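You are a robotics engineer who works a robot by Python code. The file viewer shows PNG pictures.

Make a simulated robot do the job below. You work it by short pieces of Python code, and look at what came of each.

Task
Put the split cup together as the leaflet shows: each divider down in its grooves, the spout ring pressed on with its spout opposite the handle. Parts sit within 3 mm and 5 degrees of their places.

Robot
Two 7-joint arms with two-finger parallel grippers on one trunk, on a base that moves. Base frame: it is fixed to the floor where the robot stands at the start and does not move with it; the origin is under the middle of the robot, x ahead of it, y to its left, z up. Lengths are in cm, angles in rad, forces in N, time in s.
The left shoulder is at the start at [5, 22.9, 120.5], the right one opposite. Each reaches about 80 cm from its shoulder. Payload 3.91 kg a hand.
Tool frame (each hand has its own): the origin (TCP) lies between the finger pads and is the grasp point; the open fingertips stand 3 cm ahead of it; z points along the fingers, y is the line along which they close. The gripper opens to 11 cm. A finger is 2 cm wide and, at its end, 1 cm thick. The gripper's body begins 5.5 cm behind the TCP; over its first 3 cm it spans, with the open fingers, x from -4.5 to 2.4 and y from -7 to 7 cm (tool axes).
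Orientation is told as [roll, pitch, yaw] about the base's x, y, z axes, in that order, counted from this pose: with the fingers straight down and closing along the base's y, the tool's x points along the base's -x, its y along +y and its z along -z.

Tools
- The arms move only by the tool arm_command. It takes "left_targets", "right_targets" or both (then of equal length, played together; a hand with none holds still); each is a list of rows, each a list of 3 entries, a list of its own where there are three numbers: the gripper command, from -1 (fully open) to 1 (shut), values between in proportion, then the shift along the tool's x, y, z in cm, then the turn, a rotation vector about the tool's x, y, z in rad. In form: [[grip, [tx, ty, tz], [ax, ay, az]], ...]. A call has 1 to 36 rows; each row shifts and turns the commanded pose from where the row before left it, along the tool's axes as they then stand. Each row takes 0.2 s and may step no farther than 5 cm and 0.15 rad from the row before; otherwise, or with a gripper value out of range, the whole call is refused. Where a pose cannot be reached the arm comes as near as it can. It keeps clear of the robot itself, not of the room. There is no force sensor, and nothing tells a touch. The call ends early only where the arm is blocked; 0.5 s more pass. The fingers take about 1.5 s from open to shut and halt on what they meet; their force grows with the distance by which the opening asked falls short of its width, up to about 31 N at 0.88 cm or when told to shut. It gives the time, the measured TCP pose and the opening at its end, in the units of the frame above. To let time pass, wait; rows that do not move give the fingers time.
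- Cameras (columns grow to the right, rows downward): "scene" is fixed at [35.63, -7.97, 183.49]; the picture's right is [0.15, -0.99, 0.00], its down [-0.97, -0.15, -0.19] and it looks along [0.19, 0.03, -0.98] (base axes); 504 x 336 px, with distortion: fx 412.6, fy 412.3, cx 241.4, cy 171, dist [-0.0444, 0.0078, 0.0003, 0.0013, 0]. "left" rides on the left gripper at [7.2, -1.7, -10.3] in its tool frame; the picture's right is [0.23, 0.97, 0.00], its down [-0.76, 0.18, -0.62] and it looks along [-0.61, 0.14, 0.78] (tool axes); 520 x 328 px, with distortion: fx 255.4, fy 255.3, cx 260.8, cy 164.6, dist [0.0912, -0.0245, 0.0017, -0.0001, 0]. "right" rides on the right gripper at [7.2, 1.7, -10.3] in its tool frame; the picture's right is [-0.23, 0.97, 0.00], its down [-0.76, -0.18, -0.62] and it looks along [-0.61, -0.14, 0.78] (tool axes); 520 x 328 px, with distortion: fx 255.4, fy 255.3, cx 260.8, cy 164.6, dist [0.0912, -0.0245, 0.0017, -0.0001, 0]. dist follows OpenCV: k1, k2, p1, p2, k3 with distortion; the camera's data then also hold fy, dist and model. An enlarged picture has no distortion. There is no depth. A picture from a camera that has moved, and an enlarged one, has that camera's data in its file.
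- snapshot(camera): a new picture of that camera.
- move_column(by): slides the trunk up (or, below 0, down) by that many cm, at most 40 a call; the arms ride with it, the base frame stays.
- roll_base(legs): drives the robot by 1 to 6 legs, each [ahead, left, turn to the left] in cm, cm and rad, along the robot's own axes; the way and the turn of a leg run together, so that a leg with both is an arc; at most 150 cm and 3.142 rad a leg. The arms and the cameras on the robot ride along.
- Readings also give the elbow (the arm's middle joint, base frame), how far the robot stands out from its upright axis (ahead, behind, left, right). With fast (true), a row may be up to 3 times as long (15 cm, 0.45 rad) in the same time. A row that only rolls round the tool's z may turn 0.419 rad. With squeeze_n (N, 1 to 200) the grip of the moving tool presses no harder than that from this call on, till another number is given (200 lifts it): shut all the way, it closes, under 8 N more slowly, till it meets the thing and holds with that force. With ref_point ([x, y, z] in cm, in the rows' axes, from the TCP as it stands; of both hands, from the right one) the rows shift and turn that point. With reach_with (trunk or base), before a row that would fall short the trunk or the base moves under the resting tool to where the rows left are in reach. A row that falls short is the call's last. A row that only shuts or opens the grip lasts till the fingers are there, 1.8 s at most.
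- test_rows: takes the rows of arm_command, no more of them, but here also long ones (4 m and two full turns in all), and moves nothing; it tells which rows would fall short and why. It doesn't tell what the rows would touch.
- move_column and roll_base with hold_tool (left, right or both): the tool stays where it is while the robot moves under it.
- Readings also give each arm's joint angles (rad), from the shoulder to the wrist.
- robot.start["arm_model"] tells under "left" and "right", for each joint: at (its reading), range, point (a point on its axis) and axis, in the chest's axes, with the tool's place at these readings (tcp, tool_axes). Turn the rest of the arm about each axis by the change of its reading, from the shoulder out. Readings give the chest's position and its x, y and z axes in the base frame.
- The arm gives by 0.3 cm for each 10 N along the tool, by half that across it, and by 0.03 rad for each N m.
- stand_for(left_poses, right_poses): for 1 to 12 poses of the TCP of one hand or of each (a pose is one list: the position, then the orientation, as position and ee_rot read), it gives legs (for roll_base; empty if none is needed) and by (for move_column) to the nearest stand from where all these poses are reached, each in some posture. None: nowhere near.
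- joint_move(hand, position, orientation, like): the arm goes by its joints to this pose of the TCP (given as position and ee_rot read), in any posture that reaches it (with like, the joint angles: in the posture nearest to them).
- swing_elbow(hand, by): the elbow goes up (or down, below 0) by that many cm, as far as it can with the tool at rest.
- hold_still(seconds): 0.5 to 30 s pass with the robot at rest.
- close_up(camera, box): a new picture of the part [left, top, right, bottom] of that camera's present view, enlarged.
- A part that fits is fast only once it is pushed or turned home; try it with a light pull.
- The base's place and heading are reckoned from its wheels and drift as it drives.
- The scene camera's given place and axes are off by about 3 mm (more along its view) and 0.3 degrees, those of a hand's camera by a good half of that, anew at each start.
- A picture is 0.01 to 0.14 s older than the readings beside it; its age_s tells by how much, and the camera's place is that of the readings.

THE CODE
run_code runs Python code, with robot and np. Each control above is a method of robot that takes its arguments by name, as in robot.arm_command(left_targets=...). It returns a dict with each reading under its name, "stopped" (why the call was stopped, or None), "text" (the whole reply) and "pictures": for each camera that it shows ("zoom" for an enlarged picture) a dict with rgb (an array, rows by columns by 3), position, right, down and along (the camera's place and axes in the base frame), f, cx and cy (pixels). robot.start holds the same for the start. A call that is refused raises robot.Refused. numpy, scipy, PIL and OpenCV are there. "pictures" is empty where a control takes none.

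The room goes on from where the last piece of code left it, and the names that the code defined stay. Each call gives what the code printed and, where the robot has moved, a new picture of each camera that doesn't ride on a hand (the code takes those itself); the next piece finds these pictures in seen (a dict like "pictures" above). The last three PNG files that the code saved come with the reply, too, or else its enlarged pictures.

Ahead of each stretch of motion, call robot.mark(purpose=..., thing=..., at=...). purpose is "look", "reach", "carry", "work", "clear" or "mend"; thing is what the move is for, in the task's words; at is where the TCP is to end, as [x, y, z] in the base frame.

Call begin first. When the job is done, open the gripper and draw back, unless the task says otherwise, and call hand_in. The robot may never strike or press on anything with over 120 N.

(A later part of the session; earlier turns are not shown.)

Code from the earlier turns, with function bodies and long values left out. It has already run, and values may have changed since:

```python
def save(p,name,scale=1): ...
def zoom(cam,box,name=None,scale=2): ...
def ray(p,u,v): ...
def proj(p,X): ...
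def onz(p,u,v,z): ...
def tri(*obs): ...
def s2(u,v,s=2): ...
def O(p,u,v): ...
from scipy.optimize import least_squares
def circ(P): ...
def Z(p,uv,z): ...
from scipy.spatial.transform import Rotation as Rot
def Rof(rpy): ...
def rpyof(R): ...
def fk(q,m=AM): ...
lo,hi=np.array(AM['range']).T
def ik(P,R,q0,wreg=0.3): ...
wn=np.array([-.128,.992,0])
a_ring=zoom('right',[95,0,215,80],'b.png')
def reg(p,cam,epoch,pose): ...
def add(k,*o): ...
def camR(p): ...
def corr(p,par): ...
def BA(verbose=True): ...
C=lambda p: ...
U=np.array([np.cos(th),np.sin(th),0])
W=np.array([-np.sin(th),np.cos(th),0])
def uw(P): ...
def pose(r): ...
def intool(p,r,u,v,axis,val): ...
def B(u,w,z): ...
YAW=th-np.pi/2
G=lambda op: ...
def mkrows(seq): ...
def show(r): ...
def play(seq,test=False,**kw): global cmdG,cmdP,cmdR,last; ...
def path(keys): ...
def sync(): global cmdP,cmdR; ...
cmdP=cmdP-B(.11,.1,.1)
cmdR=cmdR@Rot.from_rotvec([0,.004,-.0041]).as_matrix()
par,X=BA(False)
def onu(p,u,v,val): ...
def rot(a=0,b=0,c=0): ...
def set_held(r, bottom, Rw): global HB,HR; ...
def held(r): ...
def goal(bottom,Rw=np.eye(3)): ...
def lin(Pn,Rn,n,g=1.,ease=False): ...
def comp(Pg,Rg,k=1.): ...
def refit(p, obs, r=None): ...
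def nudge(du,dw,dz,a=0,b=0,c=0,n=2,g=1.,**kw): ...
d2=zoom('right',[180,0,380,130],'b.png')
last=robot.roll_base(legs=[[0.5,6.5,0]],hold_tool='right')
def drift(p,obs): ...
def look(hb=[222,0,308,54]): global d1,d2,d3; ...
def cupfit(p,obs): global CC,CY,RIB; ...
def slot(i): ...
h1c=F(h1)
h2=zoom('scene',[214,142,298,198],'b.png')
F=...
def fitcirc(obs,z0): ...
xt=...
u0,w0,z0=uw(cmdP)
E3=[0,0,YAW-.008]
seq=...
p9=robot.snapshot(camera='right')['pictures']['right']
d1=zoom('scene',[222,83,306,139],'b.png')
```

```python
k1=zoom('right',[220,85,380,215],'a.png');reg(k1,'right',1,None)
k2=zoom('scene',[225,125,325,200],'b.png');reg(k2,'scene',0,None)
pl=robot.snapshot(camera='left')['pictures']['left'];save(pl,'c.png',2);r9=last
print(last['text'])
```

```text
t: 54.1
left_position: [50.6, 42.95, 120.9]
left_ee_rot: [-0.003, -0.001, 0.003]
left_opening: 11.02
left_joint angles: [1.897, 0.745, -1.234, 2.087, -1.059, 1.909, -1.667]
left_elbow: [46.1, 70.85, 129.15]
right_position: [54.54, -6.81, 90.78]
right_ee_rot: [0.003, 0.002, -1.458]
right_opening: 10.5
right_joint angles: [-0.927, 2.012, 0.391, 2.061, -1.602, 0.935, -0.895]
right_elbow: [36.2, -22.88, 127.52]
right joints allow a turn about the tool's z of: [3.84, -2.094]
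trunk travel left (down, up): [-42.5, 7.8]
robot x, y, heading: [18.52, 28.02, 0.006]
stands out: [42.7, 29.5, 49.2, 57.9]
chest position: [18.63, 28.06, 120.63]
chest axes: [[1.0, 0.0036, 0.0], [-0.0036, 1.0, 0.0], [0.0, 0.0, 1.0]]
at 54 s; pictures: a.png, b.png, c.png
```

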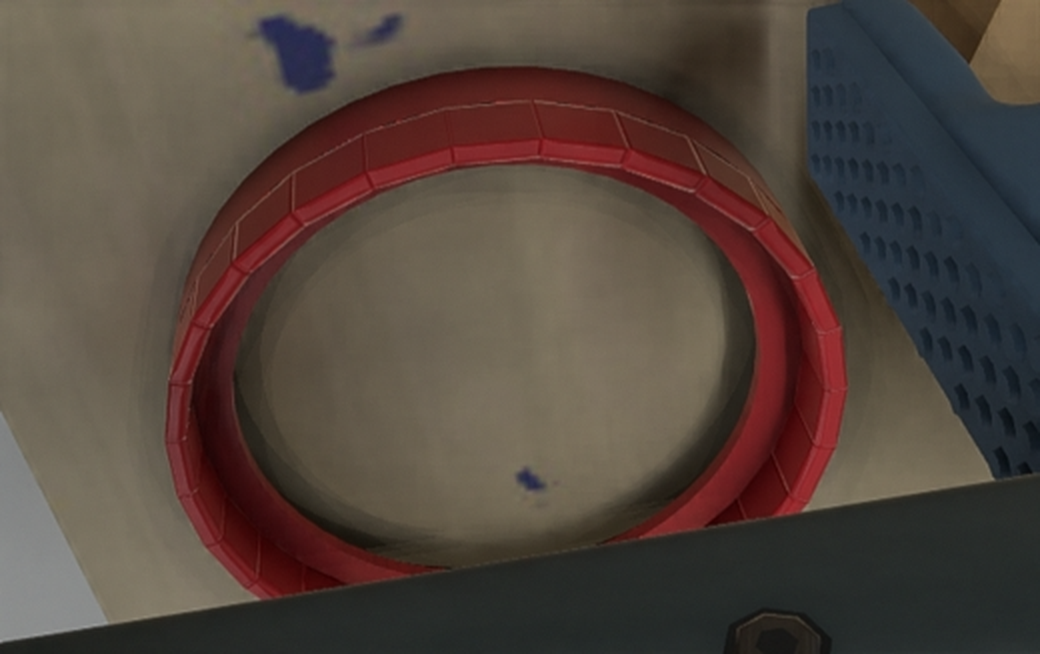

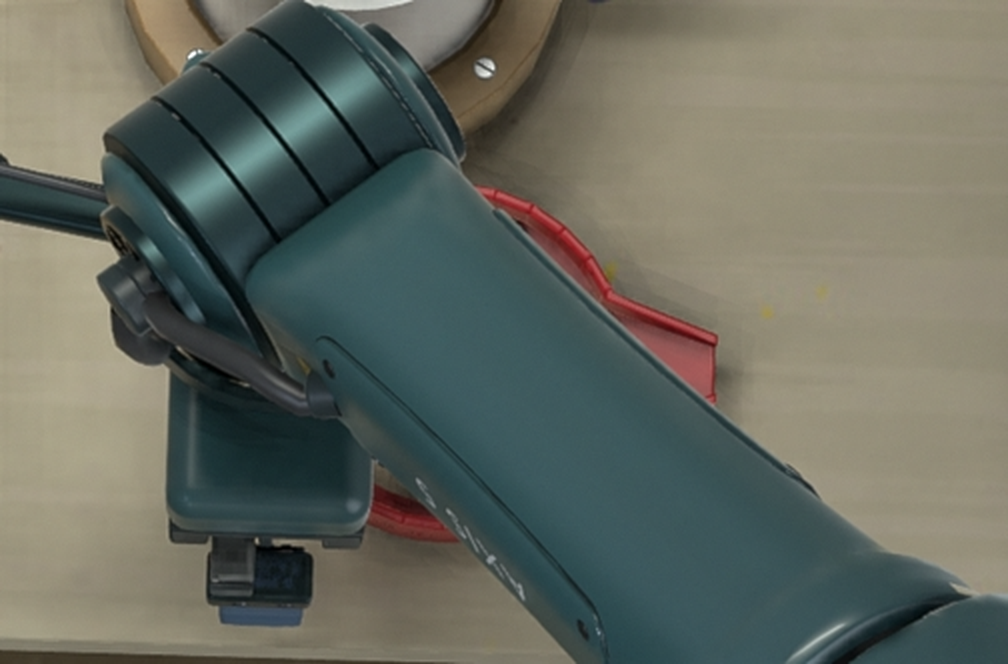

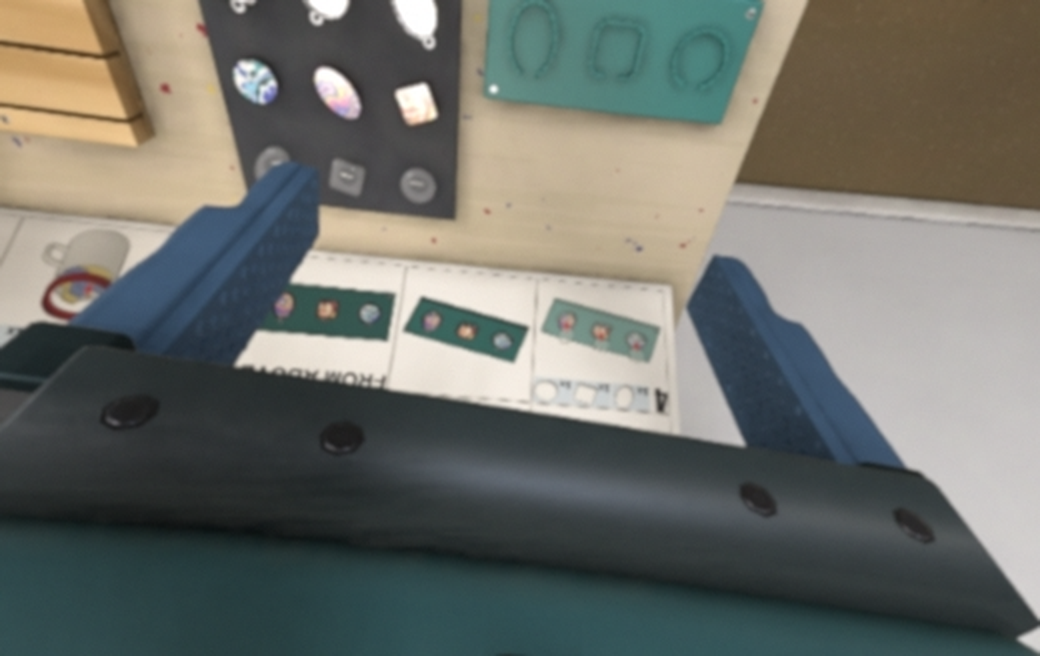

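```python
Fk=refit(k1,[(X['blue spot ring'],(301,55)),(X['blue spot spout'],(530,480))])
k1c=Fk(k1)
vt=[(169,383),(166,441),(177,496),(207,548),(193,323),(235,265),(294,211),(367,173),(453,148),(541,140),(628,149),(703,176),(768,216),(813,271),(841,328),(848,391),(837,450)]
xt2=fitcirc([(k1c,vt),(C(k2),[(496,188),(534,203),(567,227),(594,257)])],87.1)
print(circ(Z(k1c,vt,87.1))[:2],uw(np.r_[circ(Z(k1c,vt,87.1))[0],0]))
c=circ(Z(k1c,[(757,330),(735,265),(680,205),(740,430),(680,495),(235,380),(250,450),(310,525),(380,560)],85.85));print(c,uw(np.r_[c[0],0]))
tips=Z(C(k2),[(718,337),(716,403)],87.15);print(uw(tips))
V=Z(k1c,vt,87.1)-xt2[:3];ang=np.degrees(np.arctan2(V@W,V@U));print(np.sort(ang).round(1))
V=Z(C(h2),[(407,93),(461,100),(510,119),(353,96),(304,113),(258,143),(218,181),(189,220),(171,267),(163,319),(166,371),(395,561)],87.1)-xt[:3];print(np.sort(np.degrees(np.arctan2(V@W,V@U))).round(1))
chest=np.array(last['chest position']);q0=np.array(last['right_joint angles'])
def ik_el(P,R,q0,ez):
    def f(q):
        p,r,pt=fk(q);return np.r_[(p-P),30*Rot.from_matrix(r@R.T).as_rotvec(),pt[3][2]-ez,.01*(q-q0)]
    s=least_squares(f,np.clip(q0,lo+.02,hi-.02),bounds=(lo+.01,hi-.01));return s.x,np.linalg.norm(s.fun[:7])
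for tg in (B(53.27,-13.4,90.8),np.r_[xt2[:2],88.3]):
    for ez in (125,127.5,130,132):
        q,e=ik_el(tg-chest,Rof(E3),q0,ez-chest[2]);el=fk(q)[2][3]+chest;print(ez,q.round(2),round(e,2),uw(el),'gap',round(el@wn-7+37.8,1))
```

```text
fit [-0.7  0.5 -0.2  0.4  0.5 -0.1] res [-0.5 -0.2  0.1 -0.1]
centre [ 54.48 -18.52  87.16] r 4.786 res [ 0.01 -0.    0.01 -0.01 -0.01 -0.02  0.02  0.   -0.    0.    0.01 -0.01
  0.01 -0.03 -0.    0.    0.01 -0.    0.01 -0.   -0.  ]
(array([ 56.36, -11.69]), np.float64(4.806)) [ 54.48 -18.57   0.  ]
(array([ 56.36, -11.67]), np.float64(3.902), array([ 0.01,  0.  ,  0.01,  0.05, -0.08, -0.02, -0.02,  0.03,  0.03])) [ 54.49 -18.55   0.  ]
[[ 55.1  -25.8   87.15]
 [ 53.28 -25.74  87.15]]
[-168.   -15.4   -2.6   10.9   23.7   37.1   50.    62.5   75.4   88.2
  101.3  113.8  127.1  140.2  153.2  165.7  178.4]
[-179.9  -26.6  -13.8   -0.5   12.7   25.3   39.    52.8   64.8   77.3
   90.4  103.2]
125 [-1.06  1.93  0.58  2.06 -1.66  1.05 -0.91] 0.0 [ 31.58 -27.62 125.  ] gap 3.0
127.5 [-0.93  2.02  0.4   2.06 -1.6   0.94 -0.9 ] 0.0 [ 32.97 -26.76 127.5 ] gap 3.9
130 [-0.86  2.12  0.27  2.06 -1.54  0.83 -0.9 ] 0.0 [ 34.58 -25.49 130.  ] gap 5.1
132 [-0.82  2.21  0.18  2.06 -1.47  0.73 -0.91] 0.0 [ 36.06 -24.11 132.  ] gap 6.5
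125 [-1.06  1.94  0.48  1.88 -1.58  0.94 -1.1 ] 0.0 [ 31.92 -27.54 125.  ] gap 3.1
127.5 [-0.96  2.04  0.31  1.88 -1.49  0.83 -1.11] 0.0 [ 33.7  -26.52 127.5 ] gap 4.1
130 [-0.9   2.16  0.16  1.88 -1.39  0.7  -1.13] 0.0 [ 35.86 -24.97 130.  ] gap 5.7
132 [-0.88  2.28  0.06  1.88 -1.27  0.58 -1.18] 0.0 [ 37.98 -23.15 132.  ] gap 7.5
at 54 s; pictures: none, as the robot has not moved
```

```python
RC=(54.48,-18.54);PHI=np.radians(-34);E4=[0,0,YAW+PHI]
robot.mark(purpose='reach',thing='spout ring',at=B(*RC,88.3).round(1).tolist())
seq=path([(2,10.5,B(53.35,-14.8,92.0),[0,0,YAW+PHI*.35]),(6,10.5,B(*RC,91.0),E4)])
play(seq,test=True);play(seq)
p10=robot.snapshot(camera='right')['pictures']['right'];save(p10,'a.png',2);reg(p10,'right',1,None)
k3=zoom('right',[160,15,380,200],'b.png');reg(k3,'right',1,None);r10=last;print(last['stands out'])
```

```text
every row is in reach
t 55.8 stopped None uwz [ 54.47 -18.59  90.84] cmd [ 54.48 -18.54  91.  ] rot err [-0.001   0.004   0.0037] rpy [0.001, 0.004, -2.044] open 10.5 q [-0.922, 1.939, 0.396, 1.916, -1.534, 0.972, -0.524] elbow [34.29, -23.46, 126.57] chest [18.58, 27.85, 120.85]
[45.1, 29.5, 49.2, 58.6]
at 56 s; pictures: scene, a.png, b.png
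```

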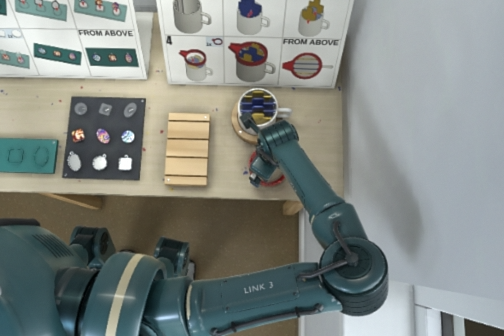

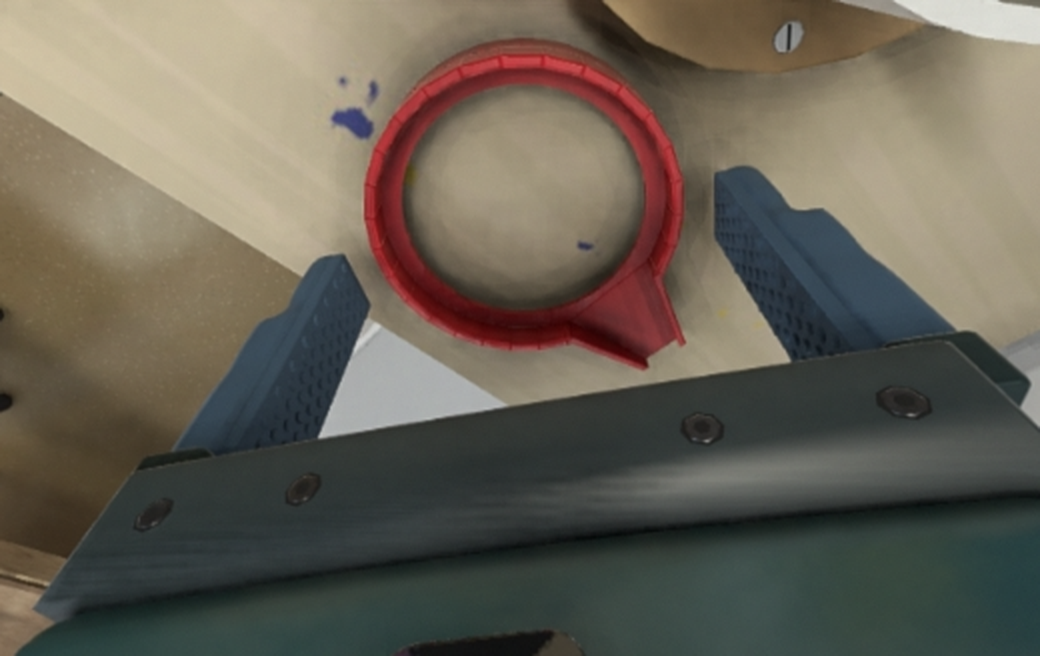

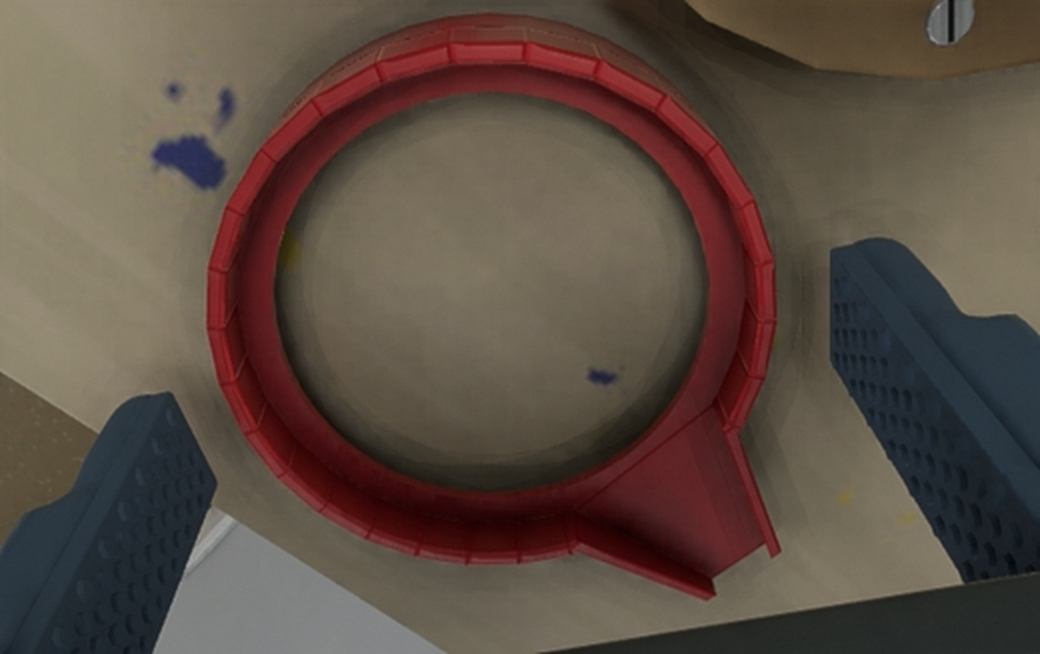

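```python
vt3=[(209,269),(207,329),(218,385),(245,437),(279,479),(322,513),(368,538),(416,555),(467,564),(520,564),(226,207),(261,148),(311,97),(376,61),(448,42),(526,42),(602,59),(668,94),(721,144),(757,202),(774,263),(775,322),(764,377)]
c=circ(Z(C(k3),vt3,87.12));print(c,uw(np.r_[c[0],0]))
P,R=pose(last);print('ring in tool',(R.T@(np.r_[c[0],87.12]-P)).round(2))
k4=zoom('scene',[215,95,305,165],'a.png');reg(k4,'scene',0,None)
print((proj(C(k4),C(k3)['position'])*2).round(),uw(C(k3)['position']))
k5=zoom('scene',[0,60,100,160],'b.png')
```

```text
(array([ 56.23, -11.67]), np.float64(4.772), array([-0.02, -0.  ,  0.03,  0.02,  0.01, -0.02, -0.03, -0.01,  0.01,
        0.02, -0.01, -0.01,  0.01,  0.  , -0.  , -0.02,  0.  ,  0.01,
        0.01,  0.02,  0.  , -0.02, -0.01])) [ 54.36 -18.53   0.  ]
ring in tool [-0.03 -0.13  3.72]
[[405. 288.]] [ 59.74 -13.52 101.29]
at 56 s; pictures: a.png, b.png
```

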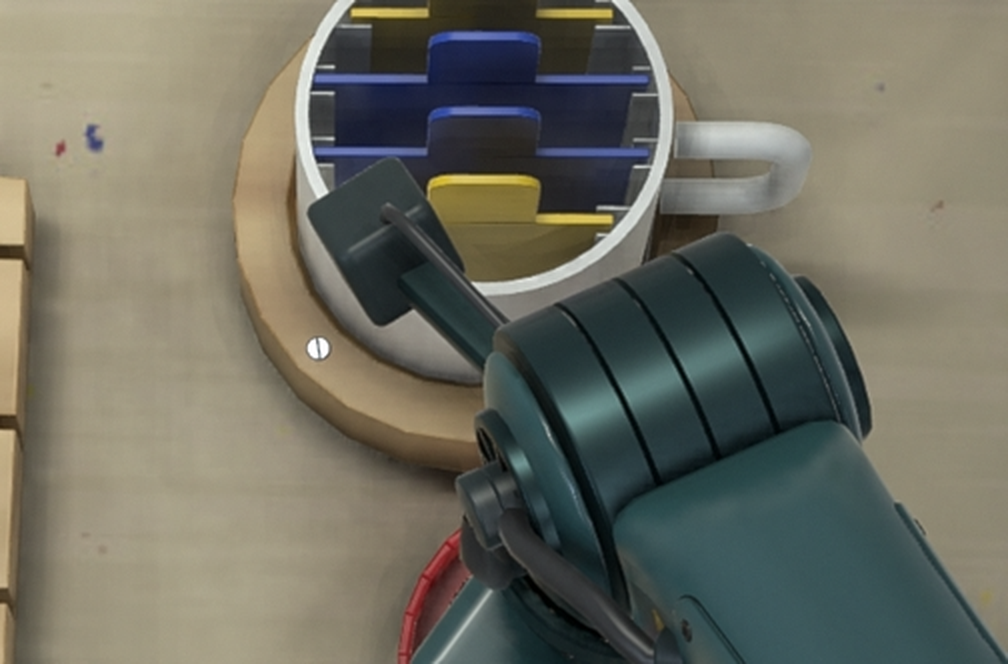

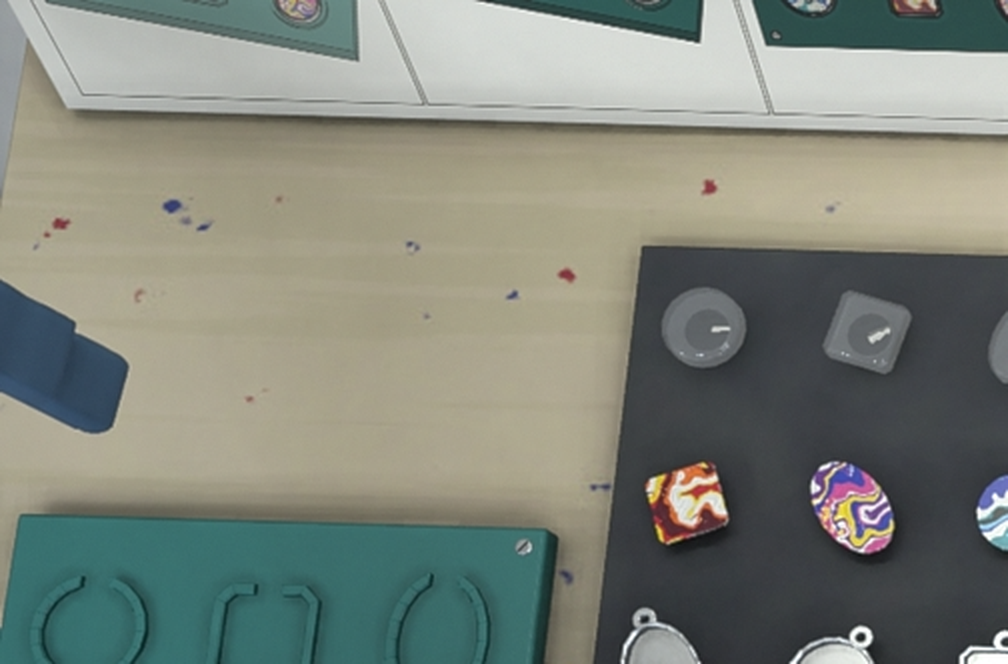

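```python
Pn=cmdP+cmdR@np.array([-.02,-.08,0])+[0,0,-2.55]
play(lin(Pn,cmdR,4,g=G(10.5),ease=True))
play([(1.0,cmdP,cmdR)])
k6=zoom('right',[140,15,400,215],'a.png');reg(k6,'right',1,None);r11=last;print(last['stands out'])
```

```text
t 57.0 stopped None uwz [ 54.45 -18.44  88.28] cmd [ 54.4  -18.51  88.45] rot err [-0.003   0.004   0.0037] rpy [0.003, 0.004, -2.044] open 10.5 q [-0.956, 2.021, 0.319, 1.892, -1.511, 0.845, -0.511] elbow [36.32, -22.39, 126.86] chest [18.57, 28.09, 120.49]
t 57.9 stopped None uwz [ 54.45 -18.43  88.27] cmd [ 54.4  -18.51  88.45] rot err [-0.003   0.004   0.0017] rpy [0.003, 0.004, -2.042] open 9.47 q [-0.956, 2.021, 0.321, 1.892, -1.511, 0.845, -0.511] elbow [36.32, -22.39, 126.86] chest [18.56, 28.09, 120.5]
[45.0, 29.5, 49.2, 57.7]
at 58 s; pictures: scene, a.png
```

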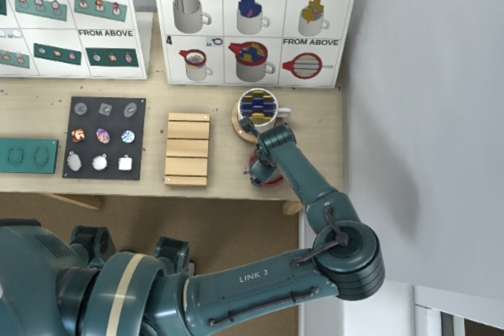

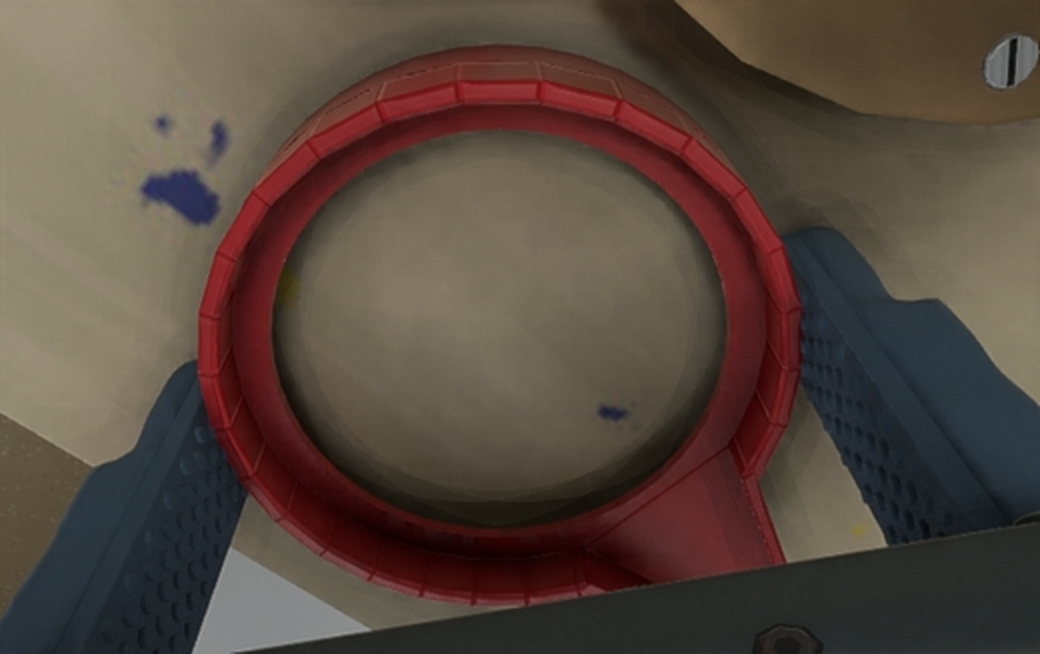

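```python
vt6=[(199,315),(198,374),(213,431),(242,481),(280,523),(323,555),(371,582),(421,598),(473,606),(216,254),(254,189),(309,137),(380,96),(457,78),(541,81),(620,97),(692,136),(749,187),(786,249),(802,310),(801,372),(784,430)]
c=circ(Z(C(k6),vt6,87.12));print(c,uw(np.r_[c[0],0]))
V=Z(C(k6),vt6,87.12)[:,:2]-c[0];ang=np.degrees(np.arctan2(V@W[:2],V@U[:2]));print('ring yaw deg',(((ang+6.43)%12.857)-6.43).mean())
cupfit(d1,[('L0',(290,142)),('L1',(290,175)),('L2',(245,226)),('L3',(244,259)),('L4',(244,315)),('L5',(244,348)),('L6',(290,401)),('L7',(290,434)),('R0',(570,143)),('R1',(570,175)),('R2',(616,228)),('R3',(616,260)),('R4',(617,317)),('R5',(617,349)),('R6',(571,402)),('R7',(571,436))]);print(uw(CC),CY)
set_held(last,np.r_[c[0],84.95],rot(0,0,-.04+np.pi));print(HB)
Pg,Rg=goal(np.r_[CC[:2],95.9],rot(0,0,CY));eg=rpyof(Rg);eg[2]-=2*np.pi*(eg[2]>0);print(uw(Pg),eg)
y0=E4[2];u0,w0,z0=uw(cmdP);ug,wg,zg=uw(Pg)
yy=lambda s:[0,0,y0+(eg[2]-y0)*s]
seq=path([(1,0,B(u0,w0,89.2),yy(0)),(2,0,B(u0,w0,91.2),yy(0)),(8,0,B(u0+.3,w0+.3,100.5),yy(6/22)),(12,0,B(u0+2.5,w0+1.1,102.6),yy(10/22)),(21,0,B(ug-.2,wg-.05,102.5),yy(19/22)),(24,0,B(ug,wg,101),yy(1)),(27,0,Pg,yy(1))])
play(seq,test=True);print(max(np.linalg.norm(r[2]) for r in mkrows(seq)))
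```

```text
(array([ 56.29, -11.58]), np.float64(4.769), array([-0.01,  0.01,  0.01, -0.01, -0.03, -0.04,  0.01,  0.03,  0.04,
       -0.02, -0.  ,  0.  ,  0.04,  0.02, -0.02,  0.  , -0.01,  0.01,
        0.  , -0.  , -0.01, -0.02])) [ 54.43 -18.45   0.  ]
ring yaw deg -1.8238677359753355
cup shift [-0.08   0.065  0.023] res [-0.2  0.  -0.2  0.2 -0.5 -0.4  0.  -0.1 -0.  -0.2 -0.1 -0.2 -0.1 -0.5
 -0.1 -0.1 -0.4  0.3 -0.2  1.1 -0.1 -0.4  0.1  0.5  0.  -0.1  0.2  0.3
  0.6 -0.2  0.8 -0.2]
[ 66.1  -15.39  94.79] 0.019327983299429207
[-0.04017938 -0.01870081  3.31982468]
[ 66.08 -15.41  99.22] [ 3.00000000e-03  4.00000000e-03 -5.12426467e+00]
every row is in reach
0.14018
at 58 s; pictures: scene
```

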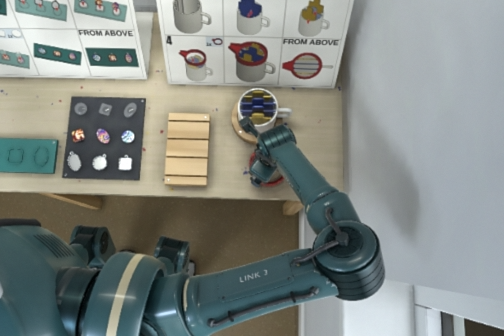

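```python
robot.mark(purpose='carry',thing='spout ring',at=(Pg-[0,0,1.6]).round(1).tolist())
play(seq);print(held(last),last['stands out'])
m1=zoom('scene',[205,75,305,141],'a.png');reg(m1,'scene',0,None)
m2=zoom('right',[140,15,400,215],'b.png');reg(m2,'right',1,None);r12=last
```

```text
t 63.7 stopped None uwz [ 65.97 -15.32  99.06] cmd [ 66.08 -15.41  99.22] rot err [ 0.002  -0.002  -0.0001] rpy [-0.002, -0.002, 1.159] open 9.47 q [-0.883, 2.409, 0.396, 1.6, -0.988, 0.969, 2.365] elbow [43.16, -14.97, 133.96] chest [18.57, 28.09, 120.53]
(array([ 66.02, -15.29,  95.74]), array([ 0.0025, -0.0074,  0.0194])) [54.9, 29.5, 49.2, 50.2]
at 64 s; pictures: scene, a.png, b.png
```

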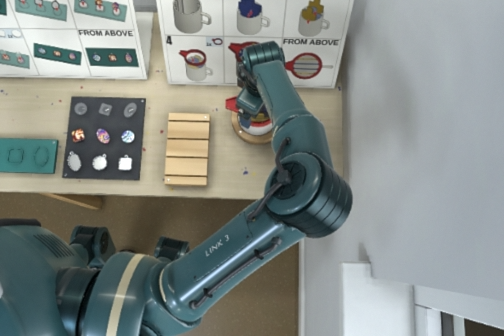

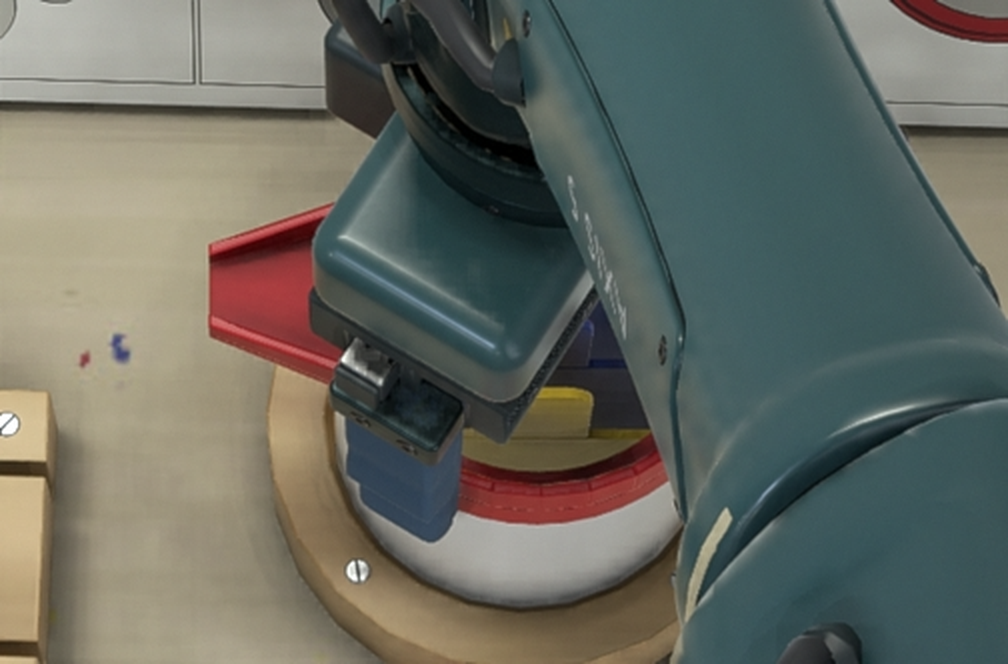

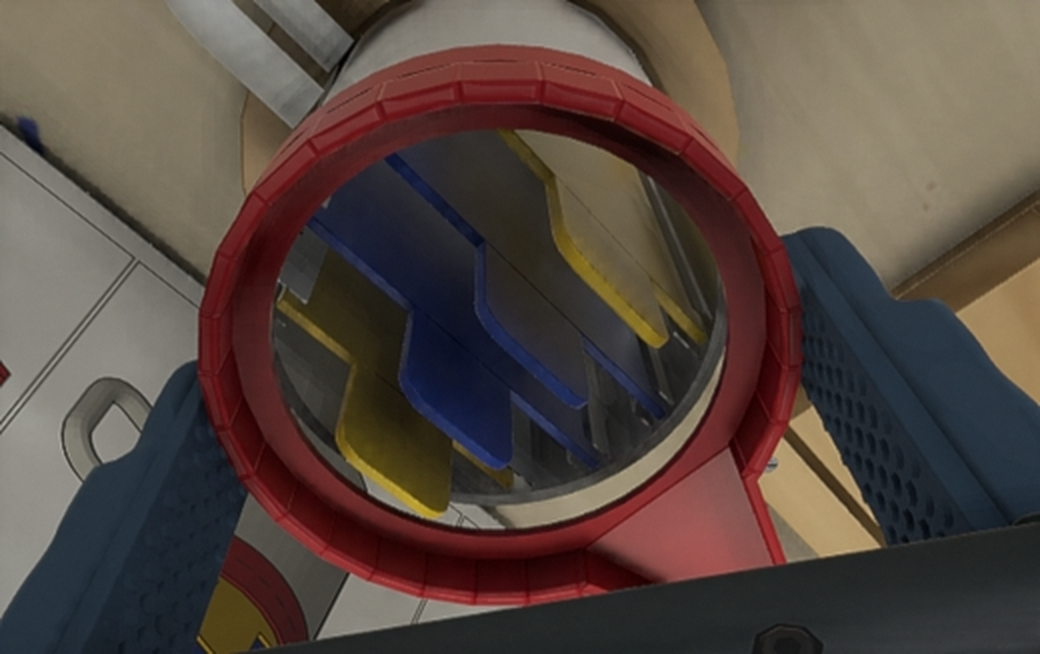

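```python
m3=zoom('right',[195,48,345,180],'a.png');reg(m3,'right',1,None)
S3=lambda uv:onz(C(d1),*s2(*uv),94.88)
obs=[(S3((502,159)),(352,359)),(S3((501,242)),(410,308)),(S3((501,333)),(480,243)),(S3((501,416)),(550,177)),(S3((263,415)),(703,339)),(S3((220,332)),(661,416)),(S3((220,241)),(597,468)),(S3((267,159)),(511,484)),(S3((591,160)),(279,301)),('R1',(306,302))]
F=refit(m2,obs)
P11,R11=pose(r11);cam11=C(k6);ringc=camR(cam11).T@(np.r_[c[0],84.95]-cam11['position']);ringR=camR(cam11).T@rot(0,0,np.radians(-1.82)+np.pi)
q=F(m2);rb=q['position']+camR(q)@ringc;v=Rot.from_matrix(camR(q)@ringR).as_rotvec();print('ring bottom',uw(rb),'tilt',v@U,v@W,v[2],'cup',uw(CC),CY)
print('scene spout tips',uw(Z(C(m1),[(209,245),(209,335)],rb[2]+2.2)))
print('scene skirt',np.linalg.norm(Z(C(m1),[(545,524),(480,515),(620,509)],rb[2])[:,:2]-rb[:2],axis=1))
```

```text
fit [-0.8  0.3  0.6  0.7  0.4  0.6] res [-0.4  0.2 -0.4 -1.3 -1.  -1.5 -1.6 -1.3  1.   1.6  1.1  0.7 -0.6 -0.4
  0.3  1.3  0.8  0.6  1.6  0.8]
ring bottom [ 65.89 -15.47  95.74] tilt 0.0005467351416046457 -0.009742831817217438 0.032909438770304715 cup [ 66.1  -15.39  94.79] 0.019327983299429207
scene spout tips [[66.62 -8.19 97.94]
 [64.56 -8.26 97.94]]
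scene skirt [4.75219956 4.72789952 4.75538615]
at 64 s; pictures: a.png
```

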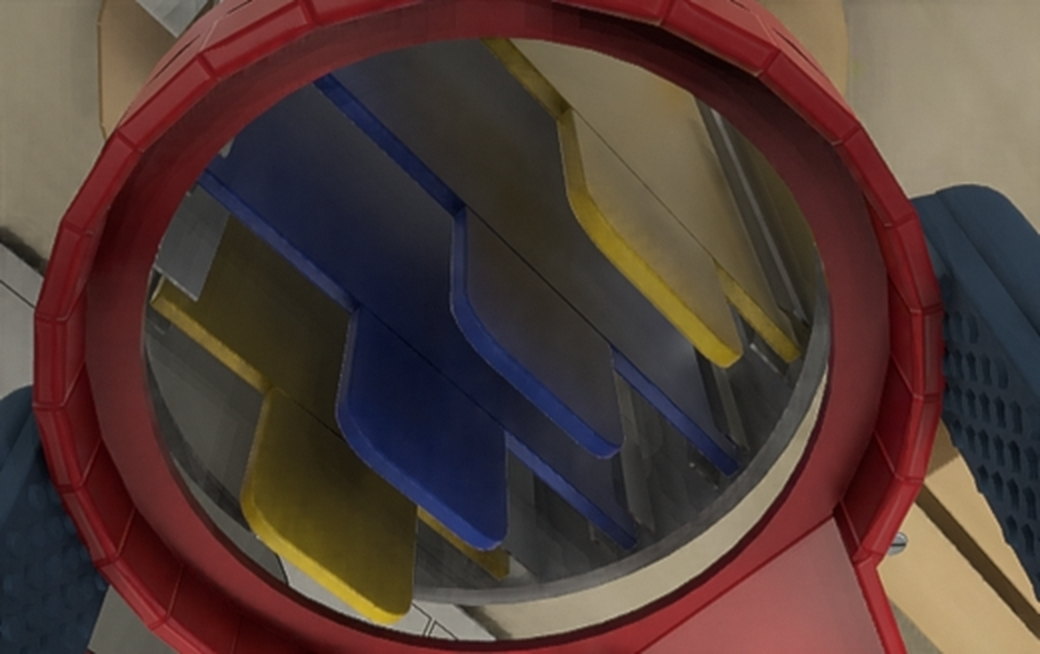

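```python
set_held(last,B(65.87,-15.46,95.74),rot(0,-.009,.033))
nudge(.22,.06,-.6,b=.007,c=-.013,n=3);print(held(last))
m1=zoom('scene',[205,75,305,141],'a.png');reg(m1,'scene',0,None)
m2=zoom('right',[140,15,400,215],'b.png');reg(m2,'right',1,None);r13=last
```

```text
t 64.6 stopped None uwz [ 66.44 -15.39  98.65] cmd [ 66.32 -15.35  98.62] rot err [ 0.002  -0.0006  0.0029] rpy [0.004, 0.003, 1.143] open 9.47 q [-0.908, 2.423, 0.403, 1.574, -0.976, 0.972, 2.372] elbow [43.46, -14.92, 133.8] chest [18.58, 28.09, 120.53]
(array([ 66.31, -15.53,  95.33]), array([-0.0011, -0.0013,  0.017 ]))
at 65 s; pictures: scene, a.png, b.png
```

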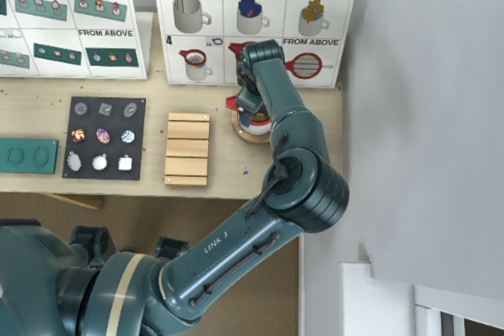

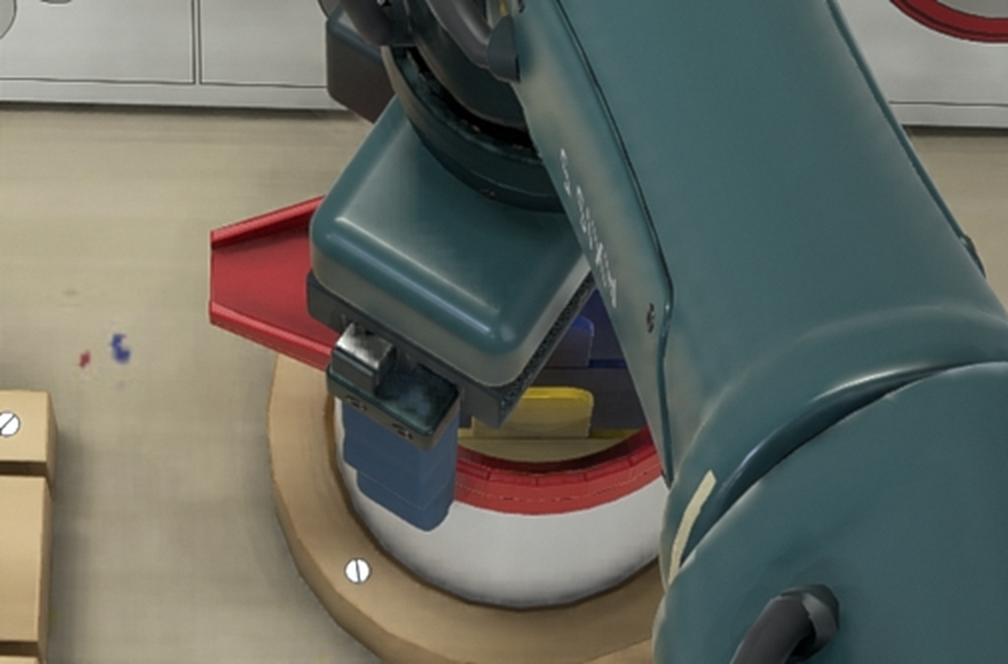

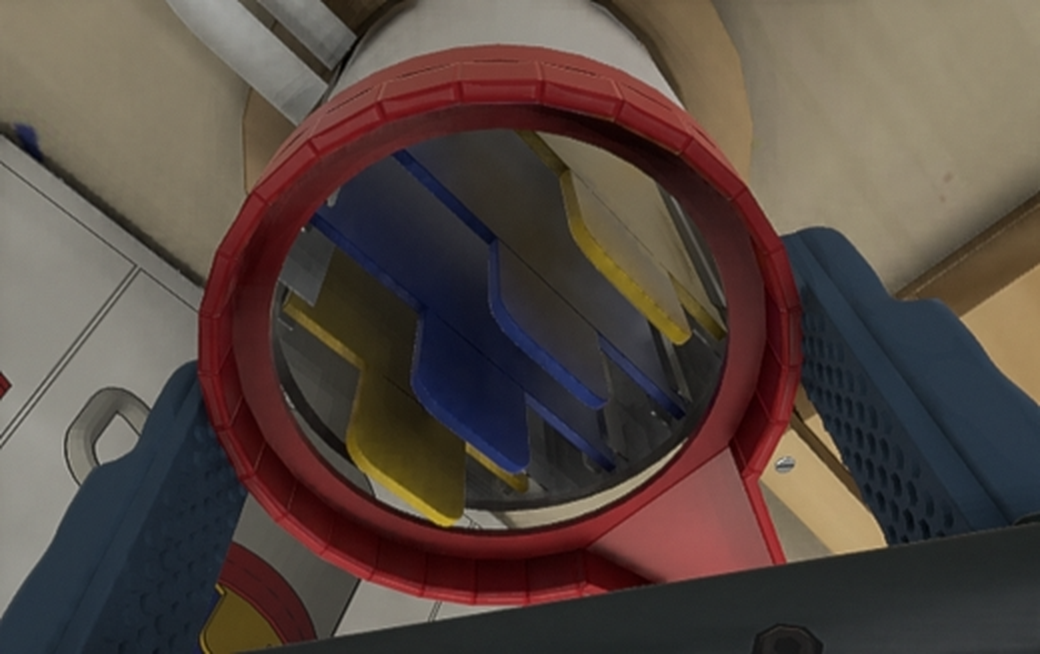

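```python
FP=[S3(uv) for uv in [(502,159),(501,242),(501,333),(501,416),(263,415),(220,332),(220,241),(267,159),(591,160)]]+['R1']
def ringpose(p,uvs):
    F=refit(p,[(a,b) for a,b in zip(FP,uvs) if b is not None]);q=F(p);rb=q['position']+camR(q)@ringc;v=Rot.from_matrix(camR(q)@ringR).as_rotvec()
    print('ring bottom',uw(rb),'tilt',np.round([v@U,v@W,v[2]],4),'cup',uw(CC),CY);return rb,F
rb,F=ringpose(m2,[(362,364),(422,309),(494,240),(567,171),(723,337),(681,415),(613,469),(526,487),(286,307),(315,305)])
print('scene spout tips',uw(Z(C(m1),[(211,231),(210,322)],rb[2]+2.2)))
print('scene skirt',np.linalg.norm(Z(C(m1),[(545,514),(480,505),(620,499)],rb[2])[:,:2]-CC[:2],axis=1))
```

```text
fit [-0.1 -0.   1.1  0.9 -0.1  0.7] res [-0.2 -0.2 -0.6 -1.1 -1.6 -1.1 -2.8 -1.3  1.3  0.9  0.9  1.1  0.4  0.3
  0.7  2.   1.3 -0.4  1.4  1. ]
ring bottom [ 66.23 -15.5   95.33] tilt [ 0.0023 -0.0005  0.0152] cup [ 66.1  -15.39  94.79] 0.019327983299429207
scene spout tips [[67.11 -8.21 97.53]
 [65.01 -8.25 97.53]]
scene skirt [4.60642529 4.55772003 4.65830339]
at 65 s; pictures: none, as the robot has not moved
```

```python
set_held(last,B(66.22,-15.48,95.3),rot(0,0,.016))
nudge(-.12,.07,-.85,n=4);print(held(last))
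m1=zoom('scene',[205,75,305,141],'a.png');reg(m1,'scene',0,None)
m2=zoom('right',[140,15,400,215],'b.png');reg(m2,'right',1,None)
```

```text
t 65.8 stopped None uwz [ 66.16 -15.22  97.66] cmd [ 66.2  -15.28  97.77] rot err [-0.     -0.0006  0.0019] rpy [0.006, 0.003, 1.144] open 9.47 q [-0.923, 2.426, 0.398, 1.581, -0.981, 0.949, 2.377] elbow [43.87, -14.27, 133.68] chest [18.58, 28.08, 120.52]
(array([ 65.93, -15.31,  94.31]), array([0.0011, 0.0017, 0.017 ]))
at 66 s; pictures: scene, a.png, b.png
```

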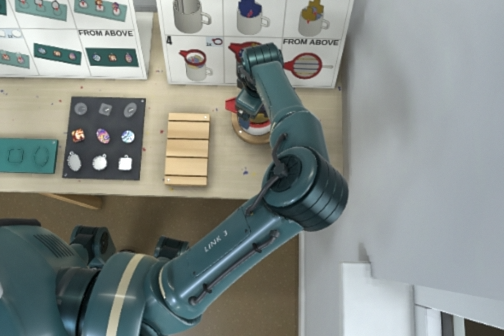

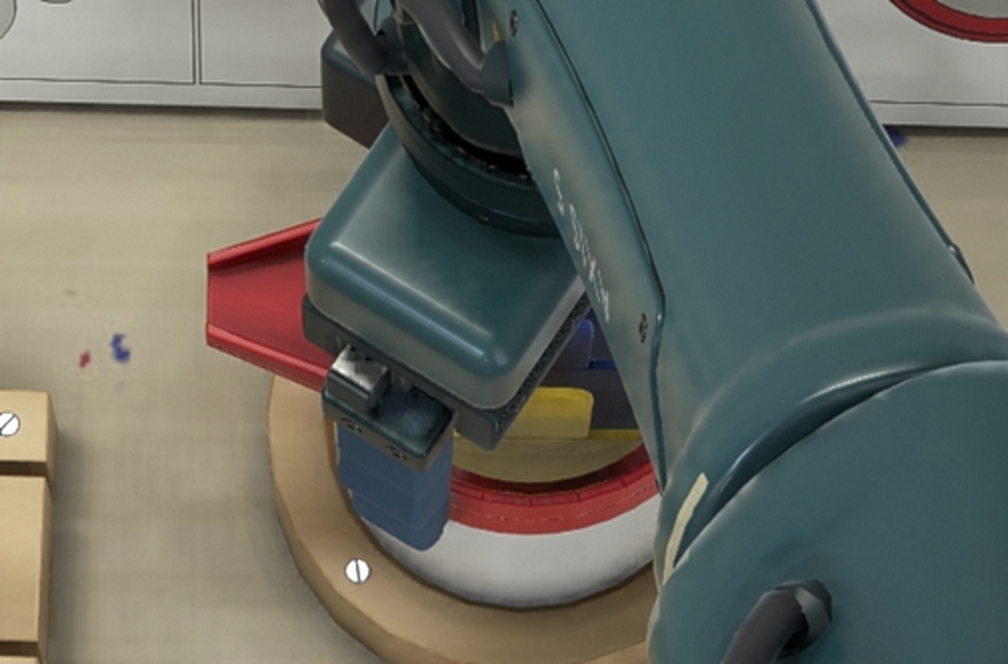

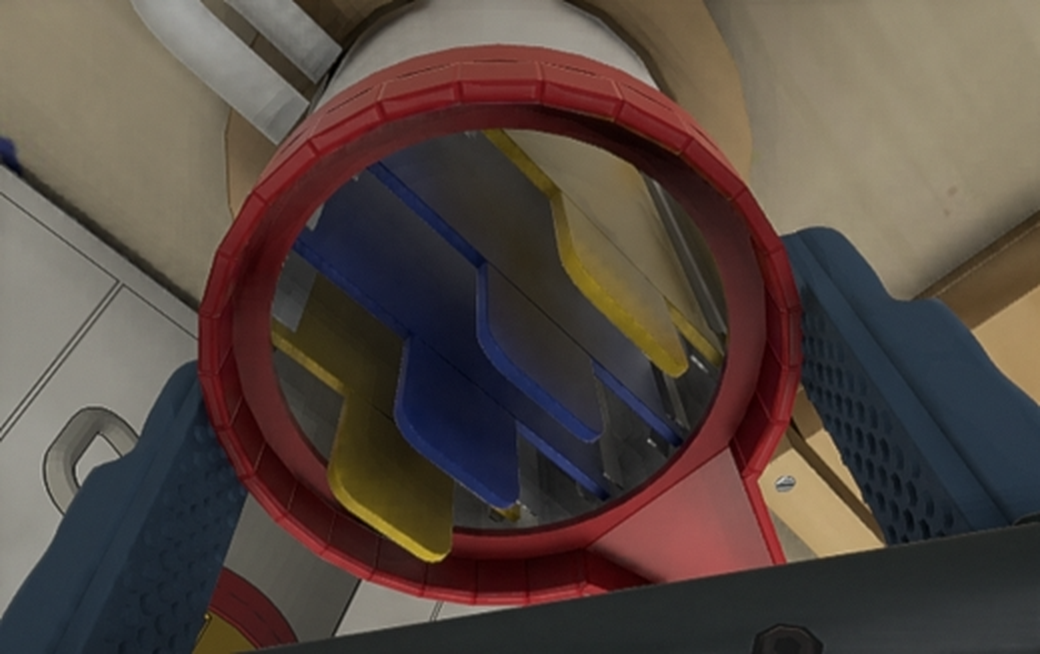

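```python
rb,F=ringpose(m2,[(345,392),(409,334),(484,262),(557,192),None,None,None,None,None,(296,331)])
robot.mark(purpose='work',thing='spout ring',at=(cmdP-[0,0,.4]).round(1).tolist())
play(lin(cmdP+B(.02,-.03,-1.2),cmdR,5));print(held(last))
m1=zoom('scene',[205,75,305,141],'a.png');reg(m1,'scene',0,None)
m2=zoom('right',[140,15,400,215],'b.png');reg(m2,'right',1,None)
```

```text
fit [ 4.1 -0.6  0.2 -0.3 -2.3 -0.3] res [ 0.6 -0.1 -0.9 -0.1 -2.   0.5 -1.7 -0.3  1.9  1.3]
ring bottom [ 66.06 -15.41  94.39] tilt [-0.0022 -0.0036  0.0144] cup [ 66.1  -15.39  94.79] 0.019327983299429207
t 67.0 stopped None uwz [ 66.2  -15.31  97.42] cmd [ 66.22 -15.31  96.57] rot err [0.002  0.0014 0.0029] rpy [0.004, 0.005, 1.143] open 9.47 q [-0.941, 2.433, 0.401, 1.564, -0.977, 0.948, 2.372] elbow [44.13, -14.64, 133.18] chest [18.41, 27.97, 120.43]
(array([ 65.97, -15.41,  94.07]), array([-0.0017,  0.0011,  0.016 ]))
at 67 s; pictures: scene, a.png, b.png
```

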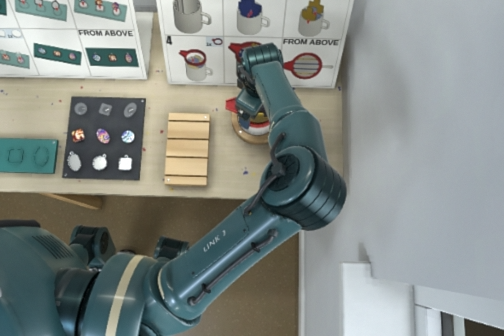

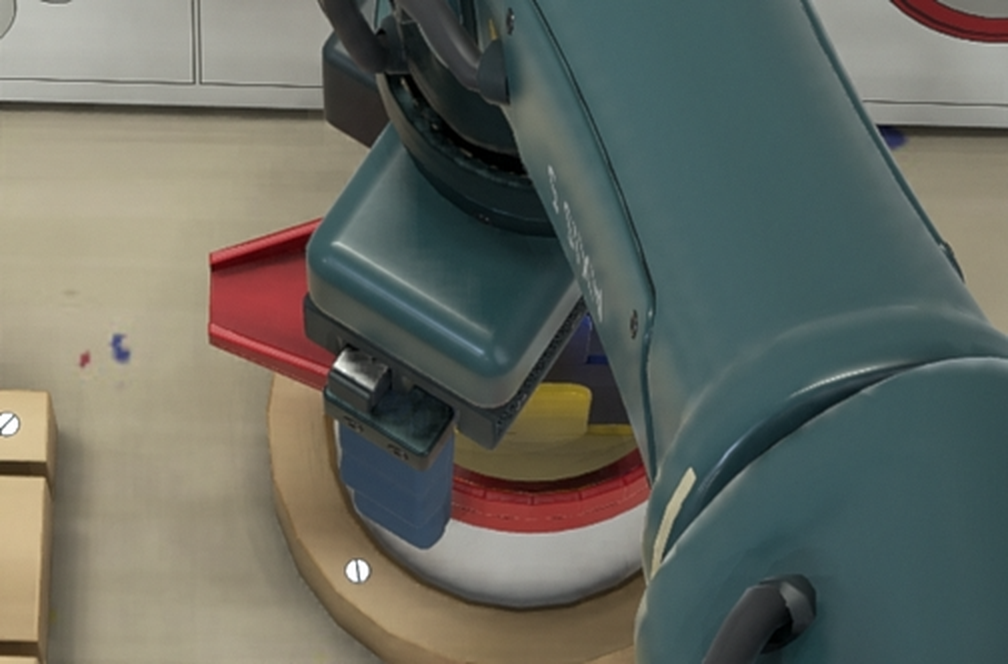

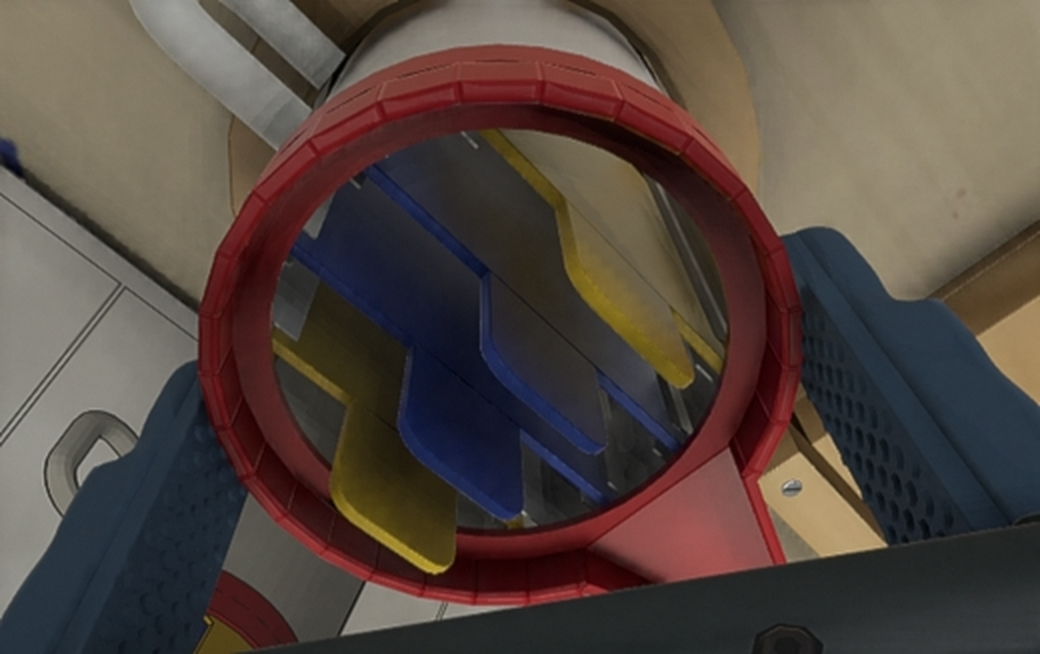

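```python
rb,F=ringpose(m2,[(348,401),(411,345),(487,274),(561,205),None,None,None,None,None,(298,340)])
m2_pressed=m2;m1_pressed=m1
play(lin(cmdP+B(0,0,1.45),cmdR,3));print(held(last))
m1=zoom('scene',[205,75,305,141],'a.png');reg(m1,'scene',0,None)
m2=zoom('right',[140,15,400,215],'b.png');reg(m2,'right',1,None)
```

```text
fit [-0.7 -2.7 -1.  -1.6  0.3  0.4] res [-0.   0.6 -0.4 -0.6 -1.2 -0.8 -0.6 -2.4  1.5  1.7]
ring bottom [ 66.09 -15.49  94.09] tilt [-0.0048  0.0013  0.0172] cup [ 66.1  -15.39  94.79] 0.019327983299429207
t 68.0 stopped None uwz [ 66.15 -15.23  98.12] cmd [ 66.22 -15.31  98.02] rot err [0.001  0.0034 0.0039] rpy [0.005, 0.007, 1.142] open 9.47 q [-0.918, 2.433, 0.394, 1.576, -0.972, 0.955, 2.374] elbow [43.92, -14.64, 133.58] chest [18.56, 27.84, 120.41]
(array([ 65.93, -15.33,  94.77]), array([-0.0029,  0.003 ,  0.015 ]))
at 68 s; pictures: scene, a.png, b.png
```

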